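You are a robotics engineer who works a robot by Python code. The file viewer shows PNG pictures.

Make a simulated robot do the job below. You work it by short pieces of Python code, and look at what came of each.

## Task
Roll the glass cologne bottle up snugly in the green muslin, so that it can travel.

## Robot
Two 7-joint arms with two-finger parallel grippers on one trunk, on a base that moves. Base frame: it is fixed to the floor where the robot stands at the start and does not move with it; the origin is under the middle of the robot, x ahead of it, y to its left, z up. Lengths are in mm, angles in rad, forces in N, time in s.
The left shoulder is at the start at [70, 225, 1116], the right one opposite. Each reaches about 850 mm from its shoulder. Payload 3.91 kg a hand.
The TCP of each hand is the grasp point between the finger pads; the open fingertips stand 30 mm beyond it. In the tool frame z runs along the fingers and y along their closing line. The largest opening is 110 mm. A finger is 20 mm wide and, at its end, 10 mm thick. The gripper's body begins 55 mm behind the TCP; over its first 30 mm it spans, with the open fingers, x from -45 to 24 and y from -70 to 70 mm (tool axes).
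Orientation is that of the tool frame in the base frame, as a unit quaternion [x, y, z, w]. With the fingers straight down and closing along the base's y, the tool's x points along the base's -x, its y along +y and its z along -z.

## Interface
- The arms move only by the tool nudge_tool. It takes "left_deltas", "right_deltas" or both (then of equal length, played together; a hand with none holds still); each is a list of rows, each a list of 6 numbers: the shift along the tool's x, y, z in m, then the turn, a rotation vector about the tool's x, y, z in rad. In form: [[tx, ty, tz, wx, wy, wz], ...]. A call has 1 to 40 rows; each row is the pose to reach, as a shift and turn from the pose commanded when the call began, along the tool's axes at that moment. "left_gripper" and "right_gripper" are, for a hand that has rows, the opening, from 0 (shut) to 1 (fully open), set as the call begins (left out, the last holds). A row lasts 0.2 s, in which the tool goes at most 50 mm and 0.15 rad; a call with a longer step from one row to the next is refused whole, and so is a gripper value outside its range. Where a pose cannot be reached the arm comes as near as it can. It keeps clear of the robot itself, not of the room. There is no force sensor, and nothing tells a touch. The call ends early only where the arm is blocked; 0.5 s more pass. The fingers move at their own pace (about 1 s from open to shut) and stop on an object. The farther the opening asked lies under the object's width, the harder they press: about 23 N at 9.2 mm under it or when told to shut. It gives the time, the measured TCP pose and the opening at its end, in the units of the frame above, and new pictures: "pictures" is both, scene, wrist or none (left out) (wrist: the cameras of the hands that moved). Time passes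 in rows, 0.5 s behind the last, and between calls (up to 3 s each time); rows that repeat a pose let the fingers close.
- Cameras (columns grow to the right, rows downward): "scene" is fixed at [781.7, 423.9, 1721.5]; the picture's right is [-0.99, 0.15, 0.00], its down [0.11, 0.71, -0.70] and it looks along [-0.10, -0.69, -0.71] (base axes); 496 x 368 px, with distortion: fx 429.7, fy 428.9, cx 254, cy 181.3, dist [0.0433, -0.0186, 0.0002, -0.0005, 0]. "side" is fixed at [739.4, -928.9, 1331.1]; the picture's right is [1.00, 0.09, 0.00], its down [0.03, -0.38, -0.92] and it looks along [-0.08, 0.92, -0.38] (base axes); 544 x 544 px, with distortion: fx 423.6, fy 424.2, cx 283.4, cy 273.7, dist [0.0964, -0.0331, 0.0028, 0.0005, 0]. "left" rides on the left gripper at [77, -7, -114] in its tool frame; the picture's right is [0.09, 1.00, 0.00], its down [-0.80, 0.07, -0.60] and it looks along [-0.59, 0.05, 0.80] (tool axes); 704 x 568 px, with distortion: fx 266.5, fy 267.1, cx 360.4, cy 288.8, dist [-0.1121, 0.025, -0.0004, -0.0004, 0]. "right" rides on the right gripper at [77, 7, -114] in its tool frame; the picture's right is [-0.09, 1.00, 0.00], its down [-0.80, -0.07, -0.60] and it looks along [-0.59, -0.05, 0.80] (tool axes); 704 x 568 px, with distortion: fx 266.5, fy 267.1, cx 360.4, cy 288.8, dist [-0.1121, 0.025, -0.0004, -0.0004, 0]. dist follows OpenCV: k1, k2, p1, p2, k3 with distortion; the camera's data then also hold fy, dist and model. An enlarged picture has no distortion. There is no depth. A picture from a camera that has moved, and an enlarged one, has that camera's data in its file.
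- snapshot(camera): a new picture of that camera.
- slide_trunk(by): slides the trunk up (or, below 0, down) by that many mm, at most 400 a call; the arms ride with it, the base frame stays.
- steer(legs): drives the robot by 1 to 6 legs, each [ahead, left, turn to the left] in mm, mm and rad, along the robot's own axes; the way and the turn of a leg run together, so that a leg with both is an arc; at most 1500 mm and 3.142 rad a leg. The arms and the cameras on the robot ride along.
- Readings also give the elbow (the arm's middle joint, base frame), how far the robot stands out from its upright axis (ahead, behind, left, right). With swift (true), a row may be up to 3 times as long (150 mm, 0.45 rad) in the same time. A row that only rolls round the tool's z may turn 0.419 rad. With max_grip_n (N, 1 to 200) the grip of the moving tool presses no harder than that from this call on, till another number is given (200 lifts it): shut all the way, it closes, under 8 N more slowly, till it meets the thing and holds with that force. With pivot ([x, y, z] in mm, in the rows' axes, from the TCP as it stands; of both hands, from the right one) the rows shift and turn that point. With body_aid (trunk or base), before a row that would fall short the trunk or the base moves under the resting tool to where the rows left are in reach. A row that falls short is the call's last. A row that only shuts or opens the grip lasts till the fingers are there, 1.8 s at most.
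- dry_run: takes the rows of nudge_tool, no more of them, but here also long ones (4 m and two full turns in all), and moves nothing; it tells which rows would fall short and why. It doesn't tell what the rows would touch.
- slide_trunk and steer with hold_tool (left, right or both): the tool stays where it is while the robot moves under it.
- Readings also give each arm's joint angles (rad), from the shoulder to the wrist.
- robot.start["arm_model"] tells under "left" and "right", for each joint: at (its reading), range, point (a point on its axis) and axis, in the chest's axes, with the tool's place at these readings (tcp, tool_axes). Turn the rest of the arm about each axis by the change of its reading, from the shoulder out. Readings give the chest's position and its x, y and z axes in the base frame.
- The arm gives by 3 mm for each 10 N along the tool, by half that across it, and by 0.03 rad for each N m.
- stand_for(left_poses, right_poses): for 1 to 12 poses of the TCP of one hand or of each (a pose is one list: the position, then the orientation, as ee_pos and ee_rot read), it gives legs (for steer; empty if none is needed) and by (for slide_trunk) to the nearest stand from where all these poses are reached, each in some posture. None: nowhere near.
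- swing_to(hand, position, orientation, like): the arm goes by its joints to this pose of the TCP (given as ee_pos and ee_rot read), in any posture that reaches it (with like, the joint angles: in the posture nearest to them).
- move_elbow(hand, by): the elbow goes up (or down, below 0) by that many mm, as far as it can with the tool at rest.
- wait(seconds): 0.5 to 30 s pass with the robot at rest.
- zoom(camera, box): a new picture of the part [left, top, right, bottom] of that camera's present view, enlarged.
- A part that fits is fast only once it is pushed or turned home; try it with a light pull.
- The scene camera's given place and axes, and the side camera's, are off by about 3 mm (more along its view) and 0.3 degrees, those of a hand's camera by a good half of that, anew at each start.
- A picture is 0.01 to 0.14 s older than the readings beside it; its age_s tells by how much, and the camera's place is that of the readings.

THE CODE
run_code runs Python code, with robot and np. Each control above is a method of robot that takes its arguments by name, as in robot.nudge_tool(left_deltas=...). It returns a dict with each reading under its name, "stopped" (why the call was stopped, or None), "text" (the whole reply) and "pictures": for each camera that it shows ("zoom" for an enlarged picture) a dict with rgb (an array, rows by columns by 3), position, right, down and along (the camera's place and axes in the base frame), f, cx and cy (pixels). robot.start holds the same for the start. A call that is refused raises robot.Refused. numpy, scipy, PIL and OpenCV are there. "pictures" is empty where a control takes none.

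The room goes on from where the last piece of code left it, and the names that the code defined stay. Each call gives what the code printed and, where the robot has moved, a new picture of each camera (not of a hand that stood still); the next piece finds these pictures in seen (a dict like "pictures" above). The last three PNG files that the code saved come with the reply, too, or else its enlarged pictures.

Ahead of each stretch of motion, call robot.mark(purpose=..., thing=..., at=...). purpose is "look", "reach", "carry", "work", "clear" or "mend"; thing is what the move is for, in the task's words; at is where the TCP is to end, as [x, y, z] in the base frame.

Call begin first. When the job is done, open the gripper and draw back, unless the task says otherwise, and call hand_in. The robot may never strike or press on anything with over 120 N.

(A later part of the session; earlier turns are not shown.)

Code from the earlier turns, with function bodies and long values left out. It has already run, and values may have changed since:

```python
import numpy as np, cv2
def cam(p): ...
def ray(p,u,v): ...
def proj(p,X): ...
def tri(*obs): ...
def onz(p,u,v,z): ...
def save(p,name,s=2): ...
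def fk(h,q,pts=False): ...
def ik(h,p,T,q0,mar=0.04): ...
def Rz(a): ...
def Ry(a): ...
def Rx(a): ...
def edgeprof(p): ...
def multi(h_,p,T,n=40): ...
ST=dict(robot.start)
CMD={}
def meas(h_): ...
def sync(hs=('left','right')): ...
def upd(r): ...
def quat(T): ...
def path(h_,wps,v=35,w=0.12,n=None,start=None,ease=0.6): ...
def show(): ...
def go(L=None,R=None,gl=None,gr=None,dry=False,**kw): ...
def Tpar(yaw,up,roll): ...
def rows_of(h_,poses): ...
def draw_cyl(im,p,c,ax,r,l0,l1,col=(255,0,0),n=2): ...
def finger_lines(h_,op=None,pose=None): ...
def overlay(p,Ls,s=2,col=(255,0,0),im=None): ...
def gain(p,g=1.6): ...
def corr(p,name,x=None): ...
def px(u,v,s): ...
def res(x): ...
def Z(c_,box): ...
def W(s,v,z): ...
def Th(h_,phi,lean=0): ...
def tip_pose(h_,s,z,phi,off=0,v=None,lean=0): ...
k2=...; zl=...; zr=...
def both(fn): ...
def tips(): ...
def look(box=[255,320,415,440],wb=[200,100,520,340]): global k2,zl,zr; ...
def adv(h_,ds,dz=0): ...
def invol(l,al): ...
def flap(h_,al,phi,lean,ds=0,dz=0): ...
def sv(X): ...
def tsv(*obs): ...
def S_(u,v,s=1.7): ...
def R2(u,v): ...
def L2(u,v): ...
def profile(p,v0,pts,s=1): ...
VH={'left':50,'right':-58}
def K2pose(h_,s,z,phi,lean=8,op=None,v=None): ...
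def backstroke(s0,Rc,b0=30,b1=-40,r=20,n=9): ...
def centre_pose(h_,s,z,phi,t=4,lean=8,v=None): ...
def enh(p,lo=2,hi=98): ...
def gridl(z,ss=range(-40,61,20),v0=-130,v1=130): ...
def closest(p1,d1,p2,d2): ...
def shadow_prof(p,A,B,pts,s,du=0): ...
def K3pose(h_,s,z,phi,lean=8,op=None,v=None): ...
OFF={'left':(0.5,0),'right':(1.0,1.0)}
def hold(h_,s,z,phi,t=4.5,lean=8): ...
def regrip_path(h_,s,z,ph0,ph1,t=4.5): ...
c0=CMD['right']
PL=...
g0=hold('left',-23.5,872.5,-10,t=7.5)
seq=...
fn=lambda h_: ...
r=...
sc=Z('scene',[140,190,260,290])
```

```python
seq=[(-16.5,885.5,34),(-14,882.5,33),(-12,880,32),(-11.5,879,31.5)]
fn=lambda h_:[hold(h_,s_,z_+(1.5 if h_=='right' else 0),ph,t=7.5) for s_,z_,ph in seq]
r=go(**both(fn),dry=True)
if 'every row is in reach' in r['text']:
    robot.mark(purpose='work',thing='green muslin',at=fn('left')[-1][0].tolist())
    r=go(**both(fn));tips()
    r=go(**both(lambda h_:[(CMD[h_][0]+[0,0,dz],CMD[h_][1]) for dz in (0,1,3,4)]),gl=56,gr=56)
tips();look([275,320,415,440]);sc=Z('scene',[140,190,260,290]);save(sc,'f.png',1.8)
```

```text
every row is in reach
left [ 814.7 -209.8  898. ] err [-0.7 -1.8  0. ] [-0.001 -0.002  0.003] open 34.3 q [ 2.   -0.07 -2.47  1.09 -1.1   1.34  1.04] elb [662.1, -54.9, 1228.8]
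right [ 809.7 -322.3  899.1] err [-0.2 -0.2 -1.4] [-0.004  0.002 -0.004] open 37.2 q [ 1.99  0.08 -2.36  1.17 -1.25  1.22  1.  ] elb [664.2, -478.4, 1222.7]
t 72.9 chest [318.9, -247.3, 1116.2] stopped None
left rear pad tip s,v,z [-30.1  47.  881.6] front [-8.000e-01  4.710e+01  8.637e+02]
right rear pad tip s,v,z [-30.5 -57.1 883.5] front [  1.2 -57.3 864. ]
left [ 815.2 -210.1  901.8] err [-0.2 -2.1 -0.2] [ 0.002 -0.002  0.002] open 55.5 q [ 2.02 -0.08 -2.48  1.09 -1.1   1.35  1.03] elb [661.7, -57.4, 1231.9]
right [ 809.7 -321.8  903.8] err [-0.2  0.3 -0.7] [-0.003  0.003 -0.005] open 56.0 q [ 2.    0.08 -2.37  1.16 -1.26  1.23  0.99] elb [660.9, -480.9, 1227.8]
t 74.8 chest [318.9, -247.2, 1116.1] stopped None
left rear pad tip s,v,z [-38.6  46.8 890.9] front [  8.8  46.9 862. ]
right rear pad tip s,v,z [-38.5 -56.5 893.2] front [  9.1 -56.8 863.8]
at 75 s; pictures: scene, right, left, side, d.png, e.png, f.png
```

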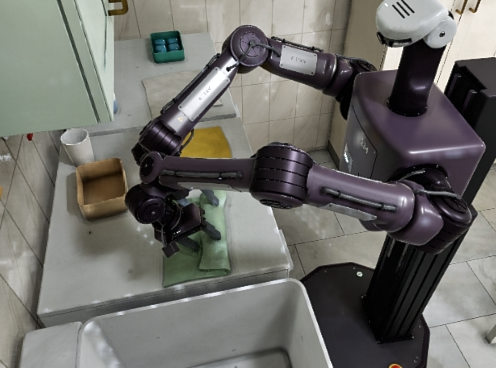

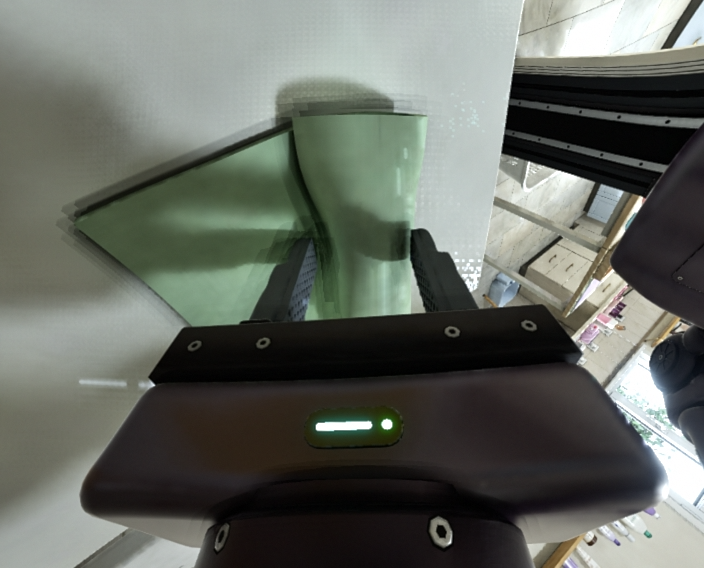

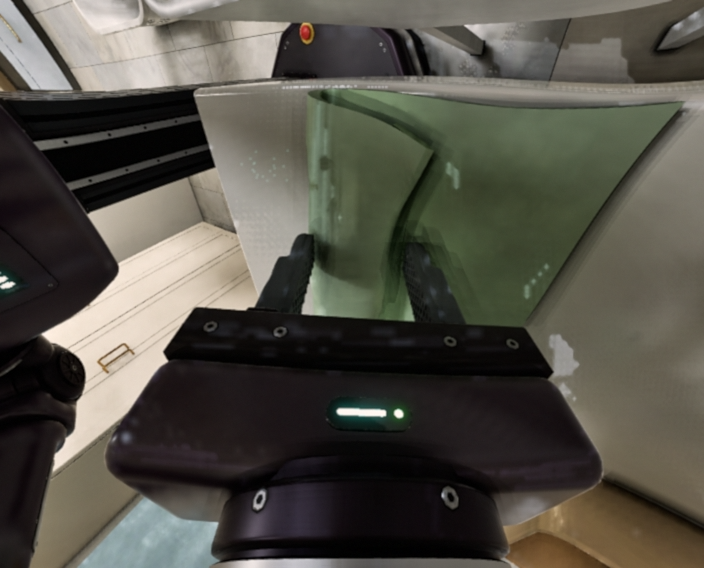

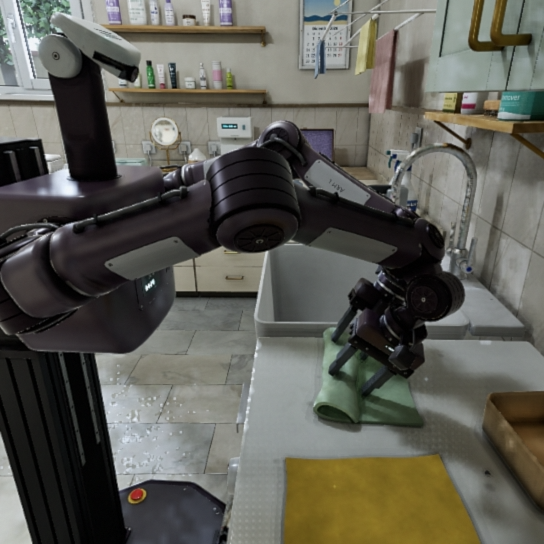

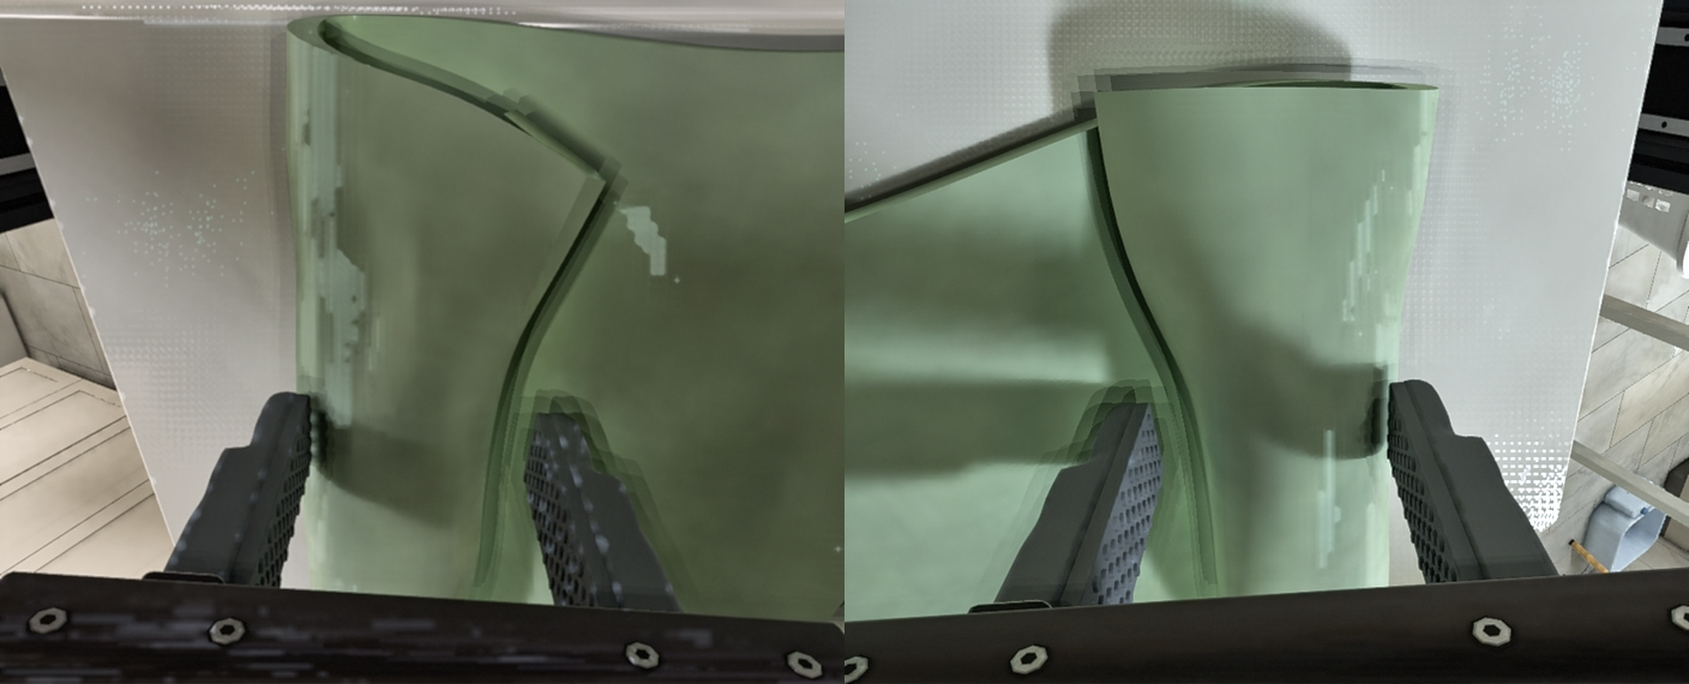

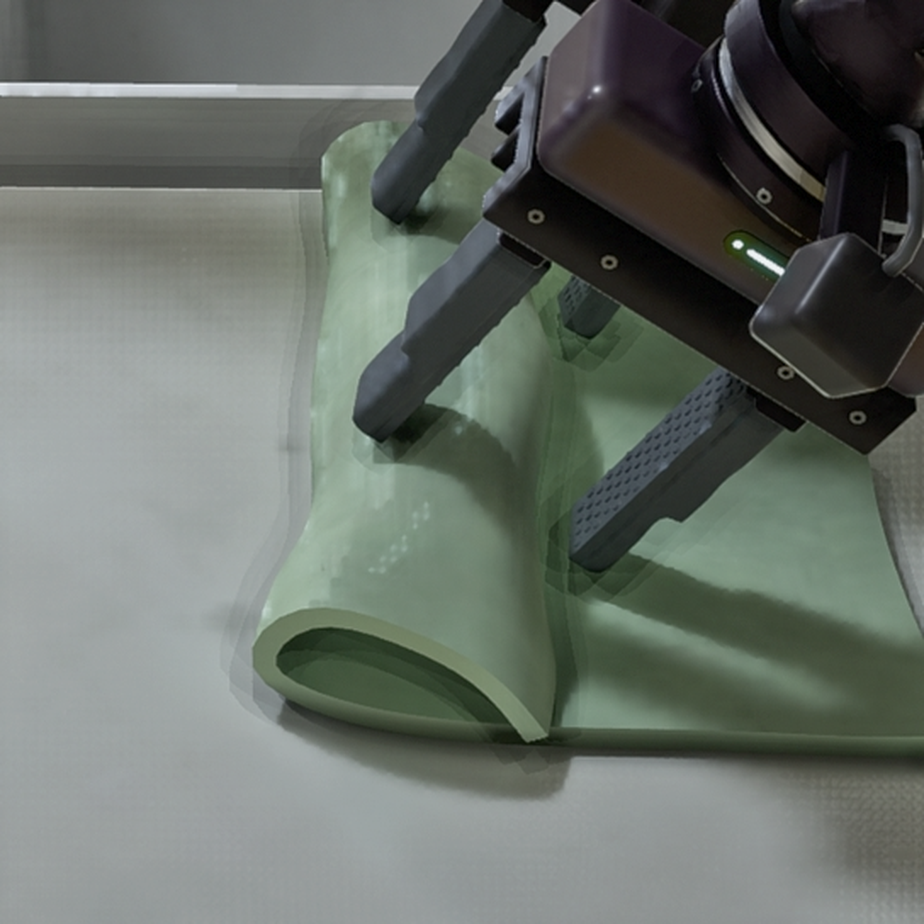

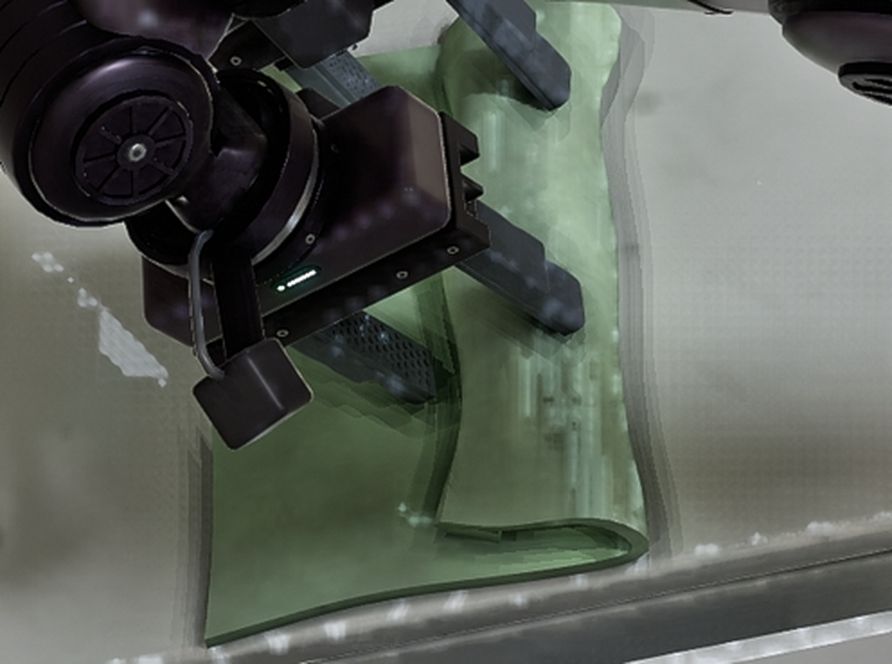

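```python
for u,v in [(323,170),(327,270),(315,360),(313,450),(310,520),(280,570),(253,650)]: print('rear side',sv(onz(k2,*px(u,v,1.7),868)))
for u,v in [(551,370),(548,430),(534,500),(541,580),(553,670)]: print('front side',sv(onz(k2,*px(u,v,1.7),870)))
for u,v in [(648,540),(630,430),(620,330),(612,230),(603,130),(620,50)]: print('rear scene',sv(onz(sc,*px(u,v,1.8),866)))
for u,v in [(438,520),(460,420),(455,340),(443,250)]: print('front scene',sv(onz(sc,*px(u,v,1.8),868)))
print('far right',sv(onz(corr(seen['right'],'right'),76,218,856)),'far left',sv(onz(sc,*px(205,640,1.8),856)))
pr,Tr=meas('right');pl,Tl=meas('left')
print(shadow_prof(k2,pr+Tr@[-10,28,30.],pr+Tr@[-10,28,-30.],[(420,404),(445,406),(470,417),(495,440),(512,468)],1.7))
print(shadow_prof(zr,pr+Tr@[-10,28,30.],pr+Tr@[-10,28,-30.],[(1378,450),(1350,458),(1320,456),(1290,447),(1260,428),(1235,400)],1.2,844))
print(shadow_prof(zl,pl+Tl@[10,-28,30.],pl+Tl@[10,-28,-30.],[(330,425),(360,432),(400,445),(440,450)],1.2))
k3=Z('side',[305,335,405,435]);save(gain(k3,1.5),'e.png',1.8)
zr3=Z('right',[260,80,450,325]);zl3=Z('left',[280,80,470,325]);save(np.hstack([gain(zl3,1.5)['rgb'],gain(zr3,1.4)['rgb']]),'d.png',1.3)
```

```text
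rear side [-63.8 107.  868. ]
rear side [-59.4  49.9 868. ]
rear side [-60.3   3.3 868. ]
rear side [-58.4 -38.4 868. ]
rear side [-57.3 -68.3 868. ]
rear side [-63.6 -89.3 868. ]
rear side [ -68. -120.  868.]
front side [  5.3   4.9 870. ]
front side [  3.9 -23.3 870. ]
front side [-2.00e-01 -5.44e+01  8.70e+02]
front side [  1.2 -86.4 870. ]
front side [   3.5 -119.3  870. ]
rear scene [-64.6 129.1 866. ]
rear scene [-60.9  82.6 866. ]
rear scene [-59.7  37.9 866. ]
rear scene [-59.   -9.5 866. ]
rear scene [-57.9 -60.  866. ]
rear scene [ -66.9 -101.9  866. ]
front scene [  7.7 115.2 868. ]
front scene [-5.00e-01  7.38e+01  8.68e+02]
front scene [  1.  38. 868.]
front scene [  5.   -4.4 868. ]
far right [ 100.8 -117.3  856. ] far left [ 88.4 147.6 856. ]
[[-30.8 -50.5 894. ]
 [-24.5 -53.7 896.3]
 [-18.1 -57.3 896.1]
 [-11.5 -61.5 892.8]
 [ -6.9 -65.1 887.2]]
[[-42.6 -44.9 888.9]
 [-29.8 -51.2 893.1]
 [-20.9 -56.3 893. ]
 [-14.5 -60.4 890. ]
 [-10.8 -63.7 883.1]
 [-10.9 -65.7 871.6]]
[[-27.7  56.8 898.5]
 [-22.6  54.4 893.7]
 [-14.4  51.2 888.4]
 [ -7.9  47.4 879.4]]
at 75 s; pictures: e.png, d.png
```

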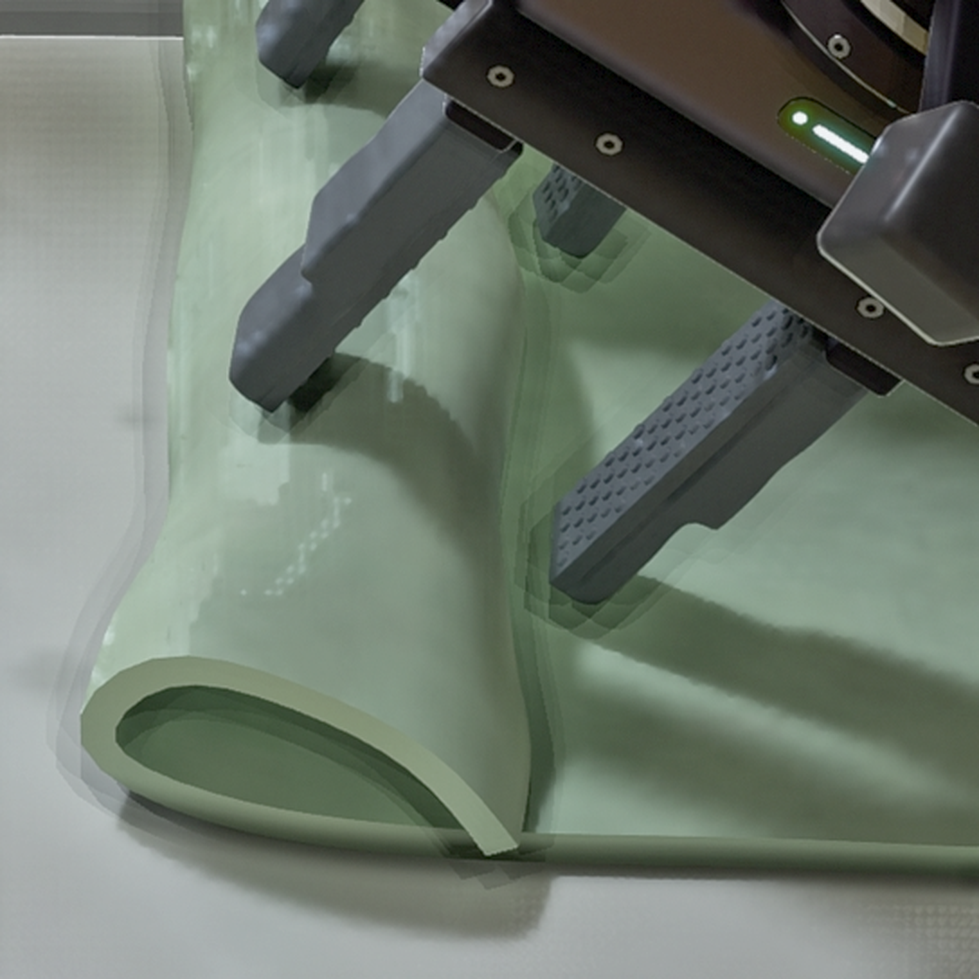

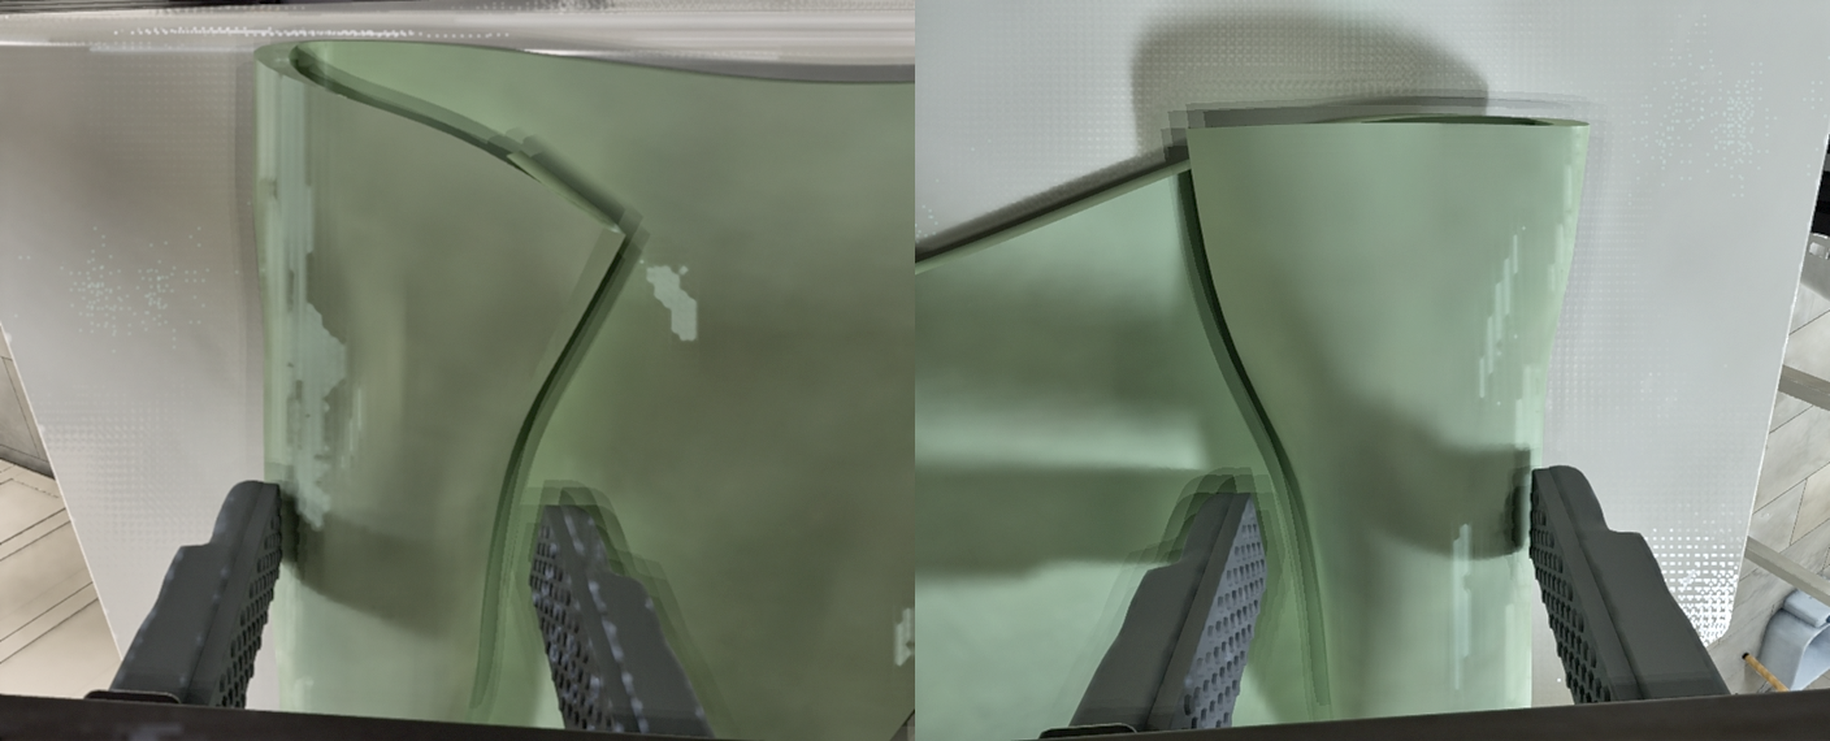

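```python
OP=74
rr=[(9,864,31.5,56),(9,866,30,60),(10,867,24,68),(10,867,16.5,74),(10,866.5,9,74),(9,866,1.5,74),(5,866,-5,74),(-2,866,-8,74),(-10,866,-8,74),(-17,866,-8,74),(-22,866,-8,74),(-23.5,866,-8,74)]
fn=lambda h_:[K3pose(h_,s_+(1 if h_=='right' else 0.5),z_+(1 if h_=='right' else 0),ph,op=op) for s_,z_,ph,op in rr]
r=go(**both(fn),dry=True)
if 'every row is in reach' in r['text']:
    robot.mark(purpose='mend',thing='green muslin',at=fn('left')[-1][0].tolist())
    r=go(**both(fn),gl=OP,gr=OP)
    tips();look([265,320,405,440]);sc=Z('scene',[150,190,270,290]);save(sc,'f.png',1.8)
```

```text
every row is in reach
left [ 751.  -205.   889.5] err [-0.1 -1.4 -0.8] [ 0.002 -0.001  0.007] open 73.6 q [ 2.13  0.44 -2.08  2.02 -0.97  0.22  1.52] elb [628.0, 89.6, 1254.4]
right [ 743.4 -320.2  890.9] err [-2.2 -0.4 -0.4] [-0.003 -0.002  0.001] open 74.0 q [ 2.1   0.55 -2.04  2.08 -1.06  0.16  1.56] elb [619.3, -611.4, 1239.3]
t 77.8 chest [317.3, -246.8, 1115.3] stopped None
left rear pad tip s,v,z [-96.1  48.4 854.9] front [-23.2  48.9 865.2]
right rear pad tip s,v,z [-97.9 -58.7 856.3] front [-24.6 -58.6 866.7]
at 78 s; pictures: scene, right, left, side, d.png, e.png, f.png
```

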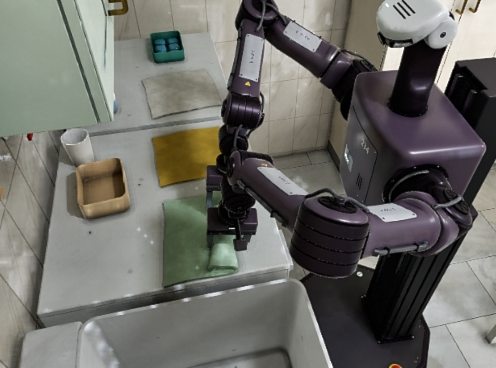

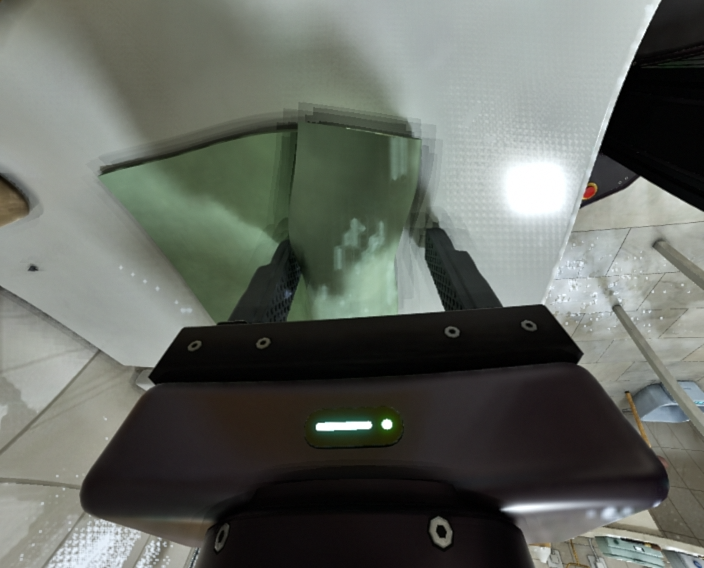

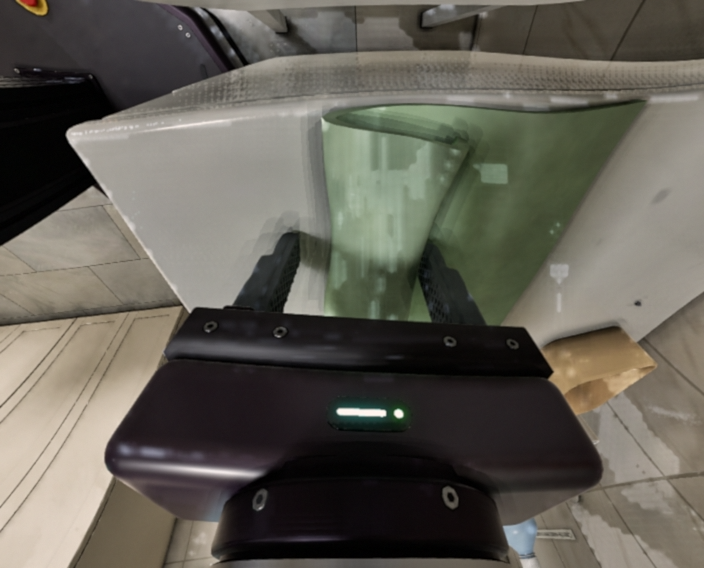

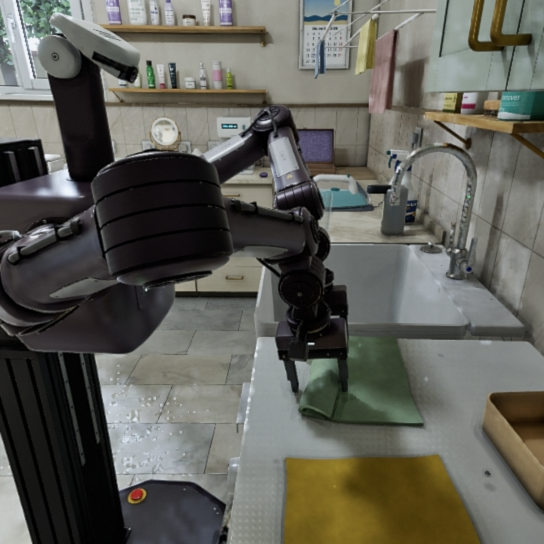

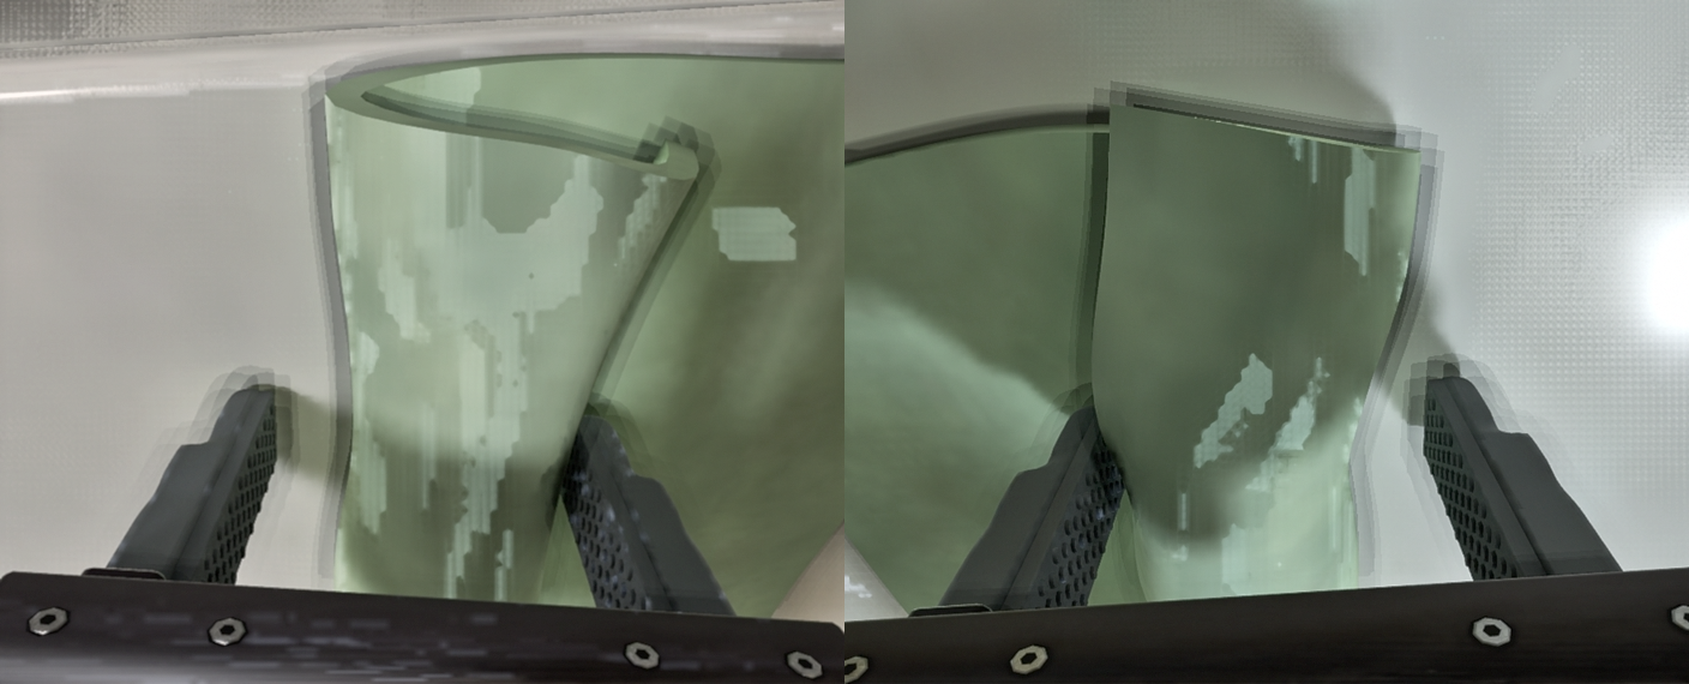

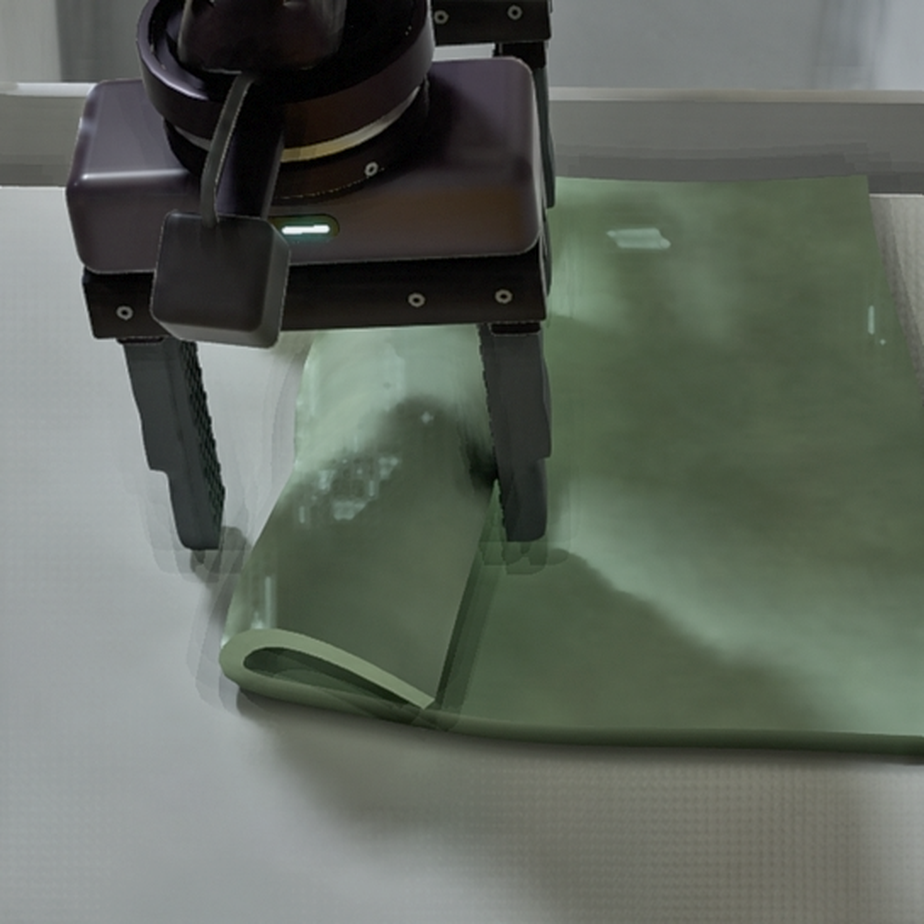

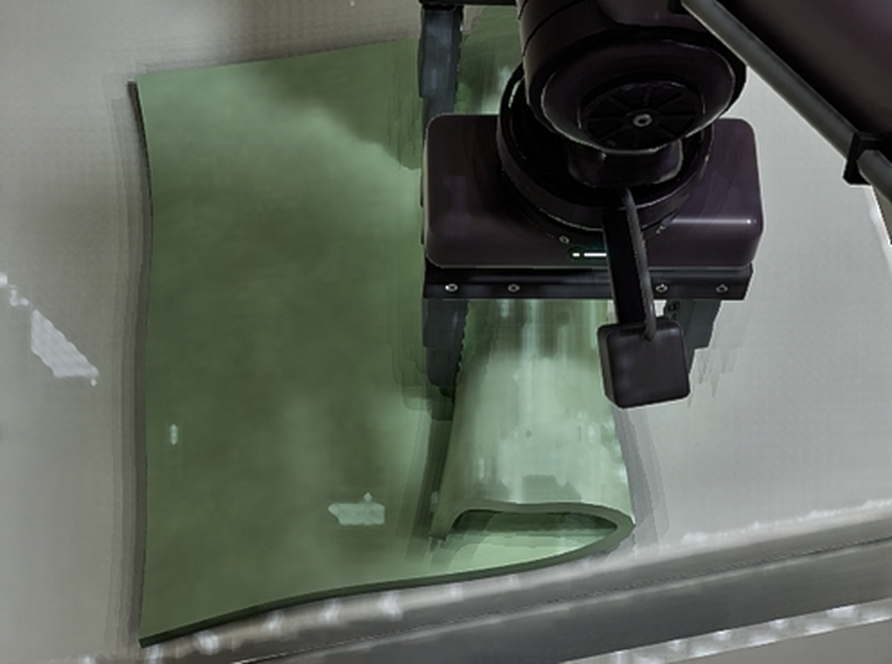

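```python
for u,v in [(310,350),(297,420),(292,475),(262,535),(222,655)]: print('rear side',sv(onz(k2,*px(u,v,1.7),866)))
print('right corner',tsv(S_(432,703),R2(1110,104)))
g={'left':hold('left',-42,872,-9,t=6),'right':hold('right',-42,872.5,-9,t=6)}
robot.mark(purpose='work',thing='green muslin',at=g['left'][0].tolist())
r=go(**both(lambda h_:[((CMD[h_][0]+2*g[h_][0])/3,g[h_][1])]+[g[h_]]*4),gl=15,gr=15,max_grip_n=18)
tips();look([265,320,405,440]);sc=Z('scene',[150,190,270,290]);save(sc,'f.png',1.8)
```

```text
rear side [-80.6   8.2 866. ]
rear side [-81.4 -25.5 866. ]
rear side [-80.7 -50.1 866. ]
rear side [-86.1 -76.1 866. ]
rear side [ -91.3 -123.   866. ]
right corner (array([ -40.3, -133.2,  866.3]), [0.2, 0.2])
left [ 766.9 -205.4  895.9] err [-2.7 -0.   0.4] [ 0.003 -0.004  0.001] open 36.3 q [ 2.13  0.42 -2.08  1.97 -0.98  0.22  1.48] elb [627.3, 87.0, 1258.4]
right [ 762.5 -320.9  896.1] err [-1.6 -1.  -0.9] [0.001 0.002 0.002] open 36.7 q [ 2.11  0.53 -2.06  2.03 -1.04  0.18  1.52] elb [619.4, -606.3, 1246.8]
t 79.3 chest [316.5, -247.0, 1117.1] stopped None
left rear pad tip s,v,z [-61.1  49.1 863.7] front [-25.3  49.1 869.5]
right rear pad tip s,v,z [-59.8 -58.2 863.9] front [-23.6 -58.2 869.6]
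at 80 s; pictures: scene, right, left, side, d.png, e.png, f.png
```

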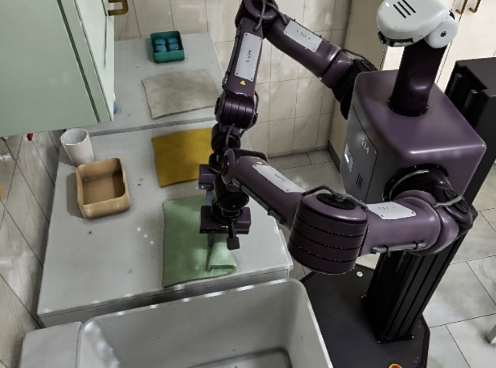

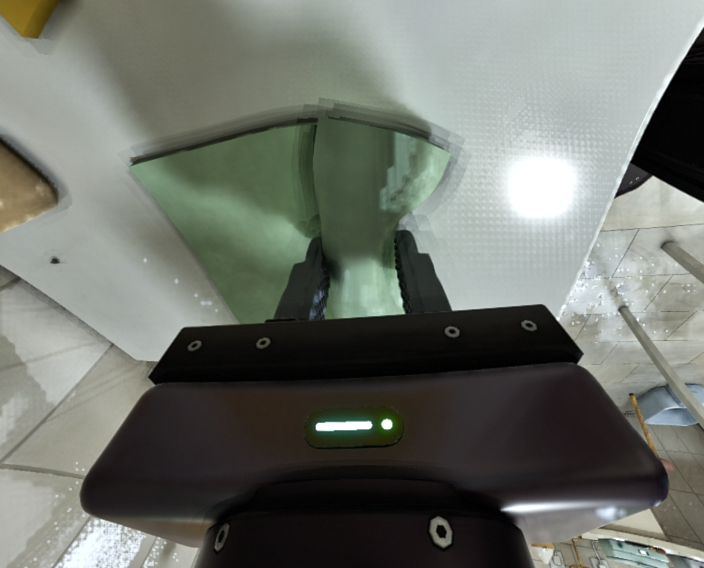

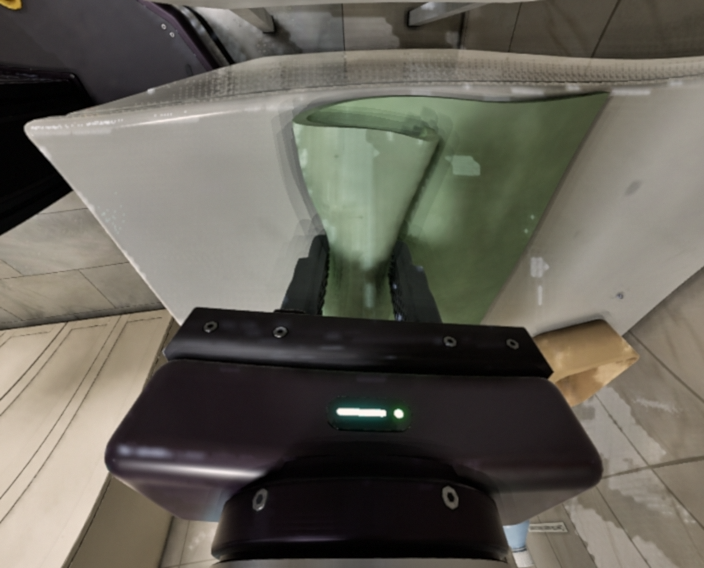

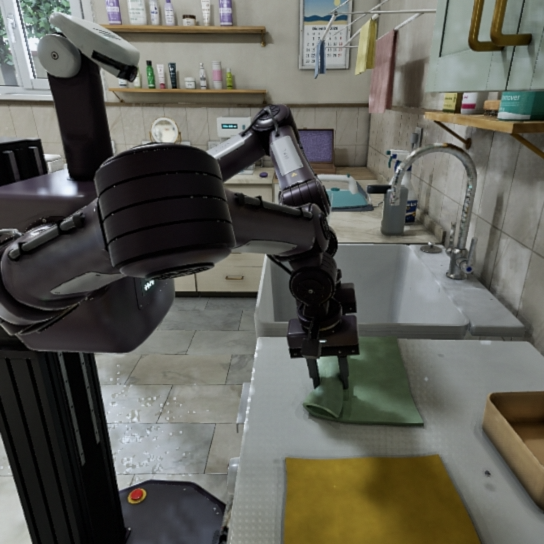

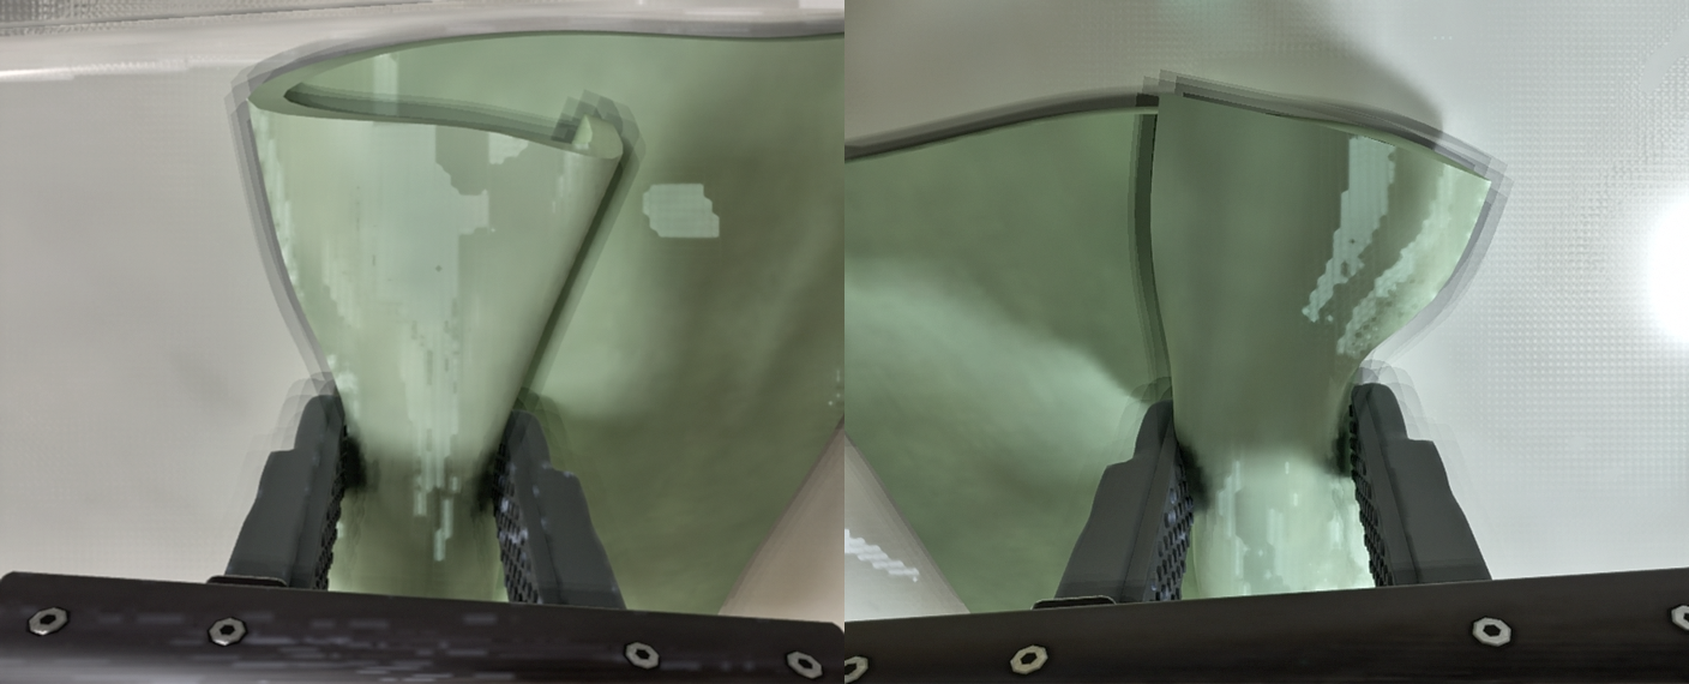

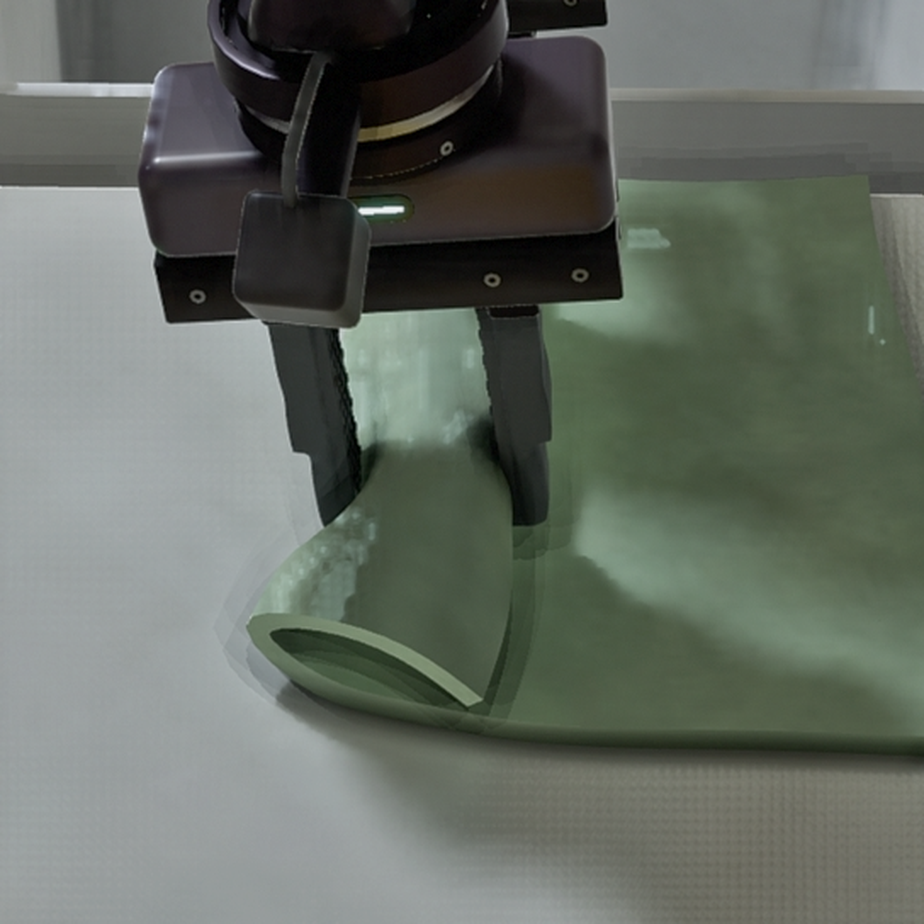

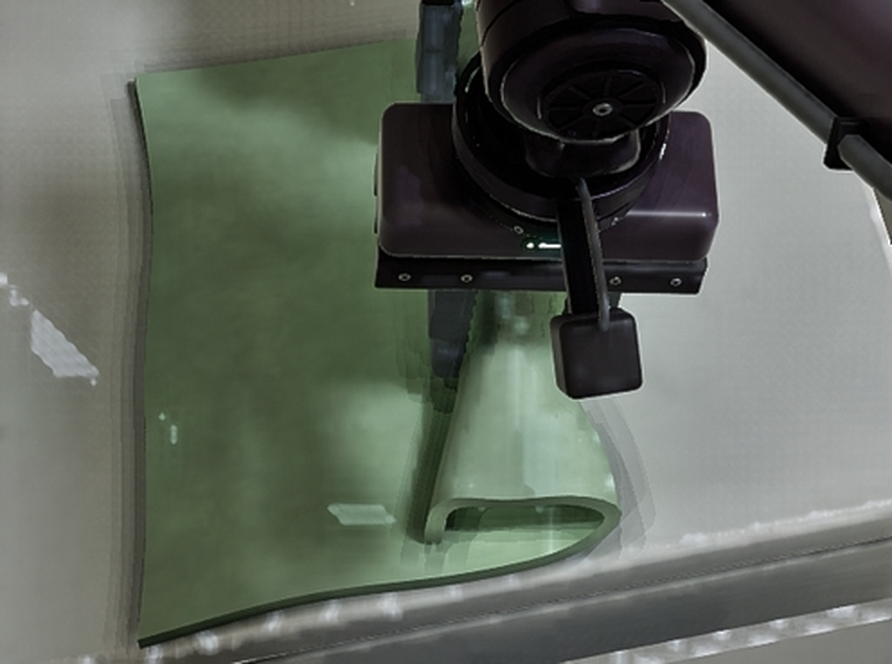

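```python
tips()
look([265,320,405,440])
sc=Z('scene',[150,190,270,290]);save(sc,'f.png',1.8)
```

```text
left rear pad tip s,v,z [-61.1  49.1 863.7] front [-25.3  49.1 869.5]
right rear pad tip s,v,z [-59.8 -58.2 863.9] front [-23.6 -58.2 869.6]
at 80 s; pictures: d.png, e.png, f.png
```

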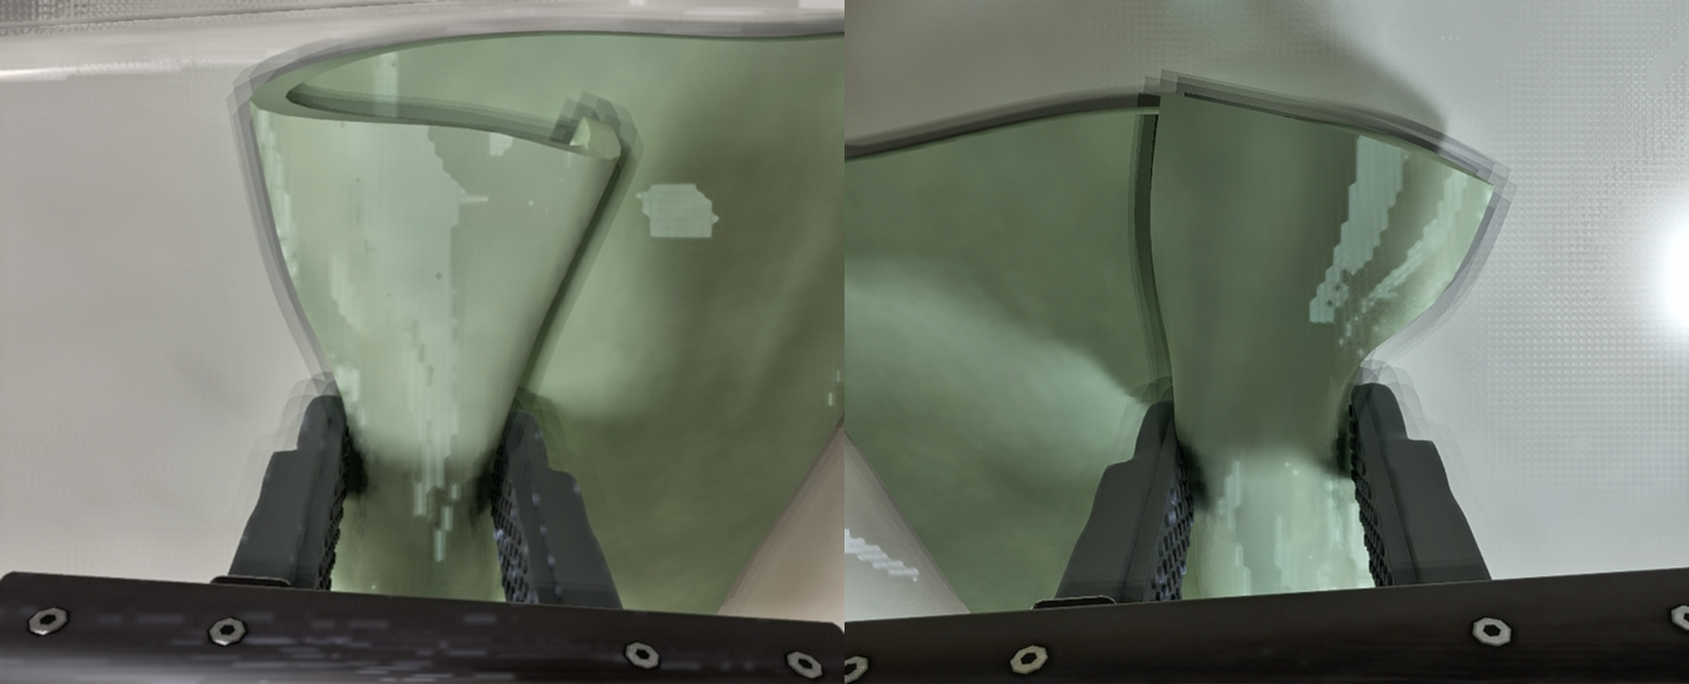

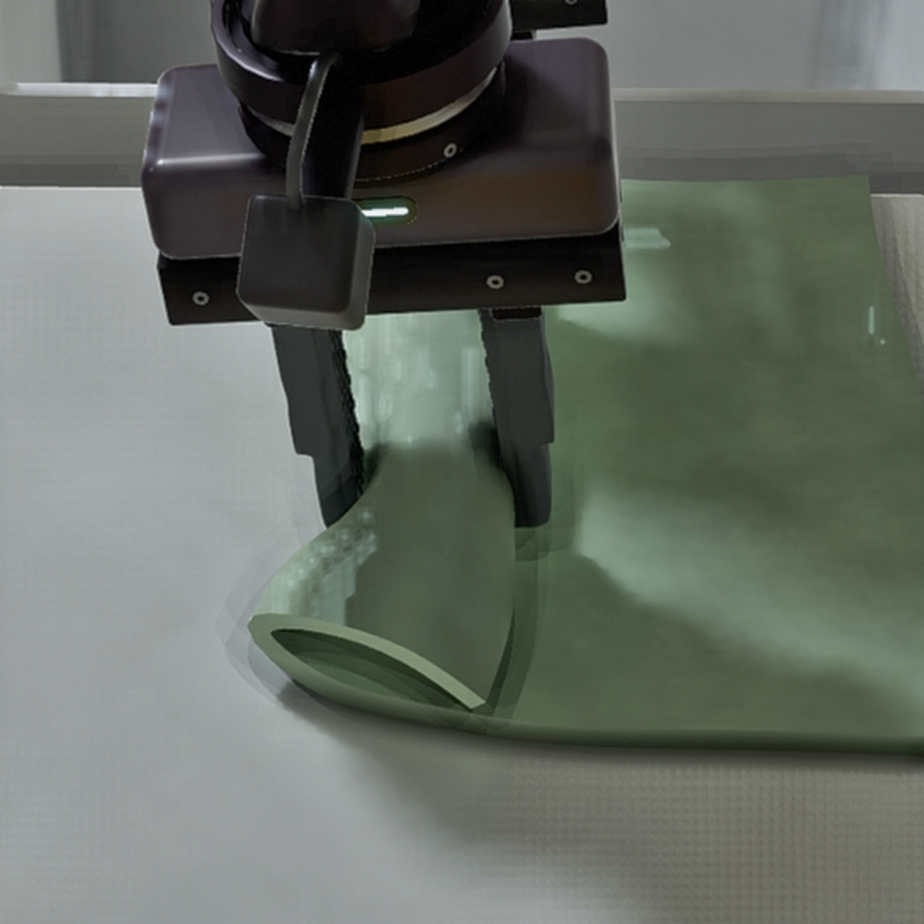

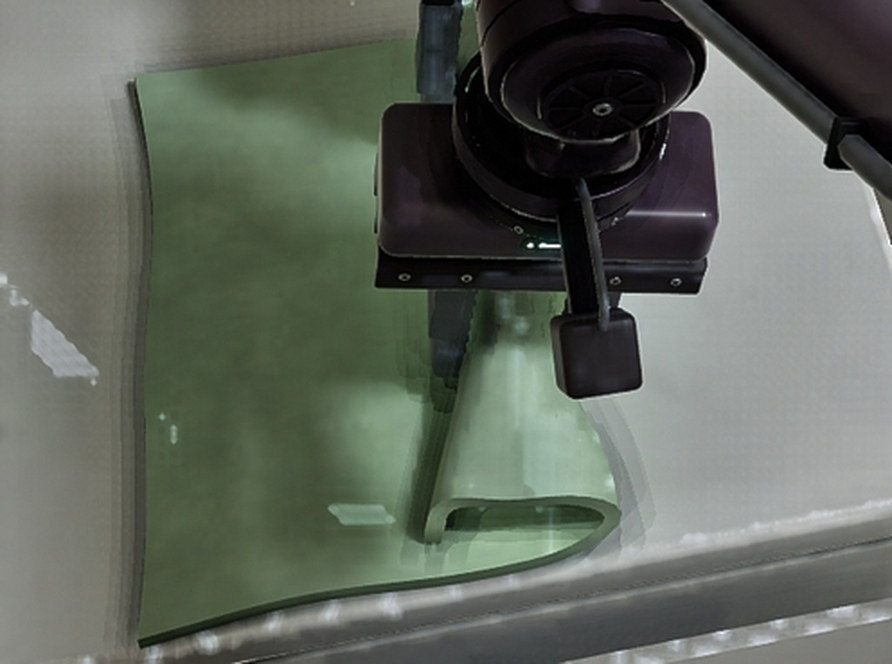

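```python
def stroke(h_,phi0,phi1,s0,s1,z0,z1,t,n=8,zp=1.0):
    out=[]
    vel=np.minimum(1,np.minimum(np.arange(n)+0.8,(n-np.arange(n)-0.3))/1.5); a=np.cumsum(vel)/vel.sum()
    for x in a:
        out.append(hold(h_,s0+(s1-s0)*x,z0+(z1-z0)*x**zp+(0.5 if h_=='right' else 0),phi0+(phi1-phi0)*x,t=t))
    return out
for ph in (38,41,44):
    P1=both(lambda h_:stroke(h_,-9,ph,-42,-42,872,879.5,6,n=9))
    r=go(**P1,dry=True)
print(OFF,VH)
```

```text
every row is in reach
every row is in reach
left hand would fall short: row 9 (row 9: joint 3 at its end (1 is at the shoulder); short by 1.0 mm and 0.07 rad; the last pose is in reach with the trunk moved by -150.0 mm; with body_aid the robot looks for a place from which the rows are in reach)
{'left': (0.5, 0), 'right': (1.0, 1.0)} {'left': 50, 'right': -58}
at 80 s; pictures: scene, side
```

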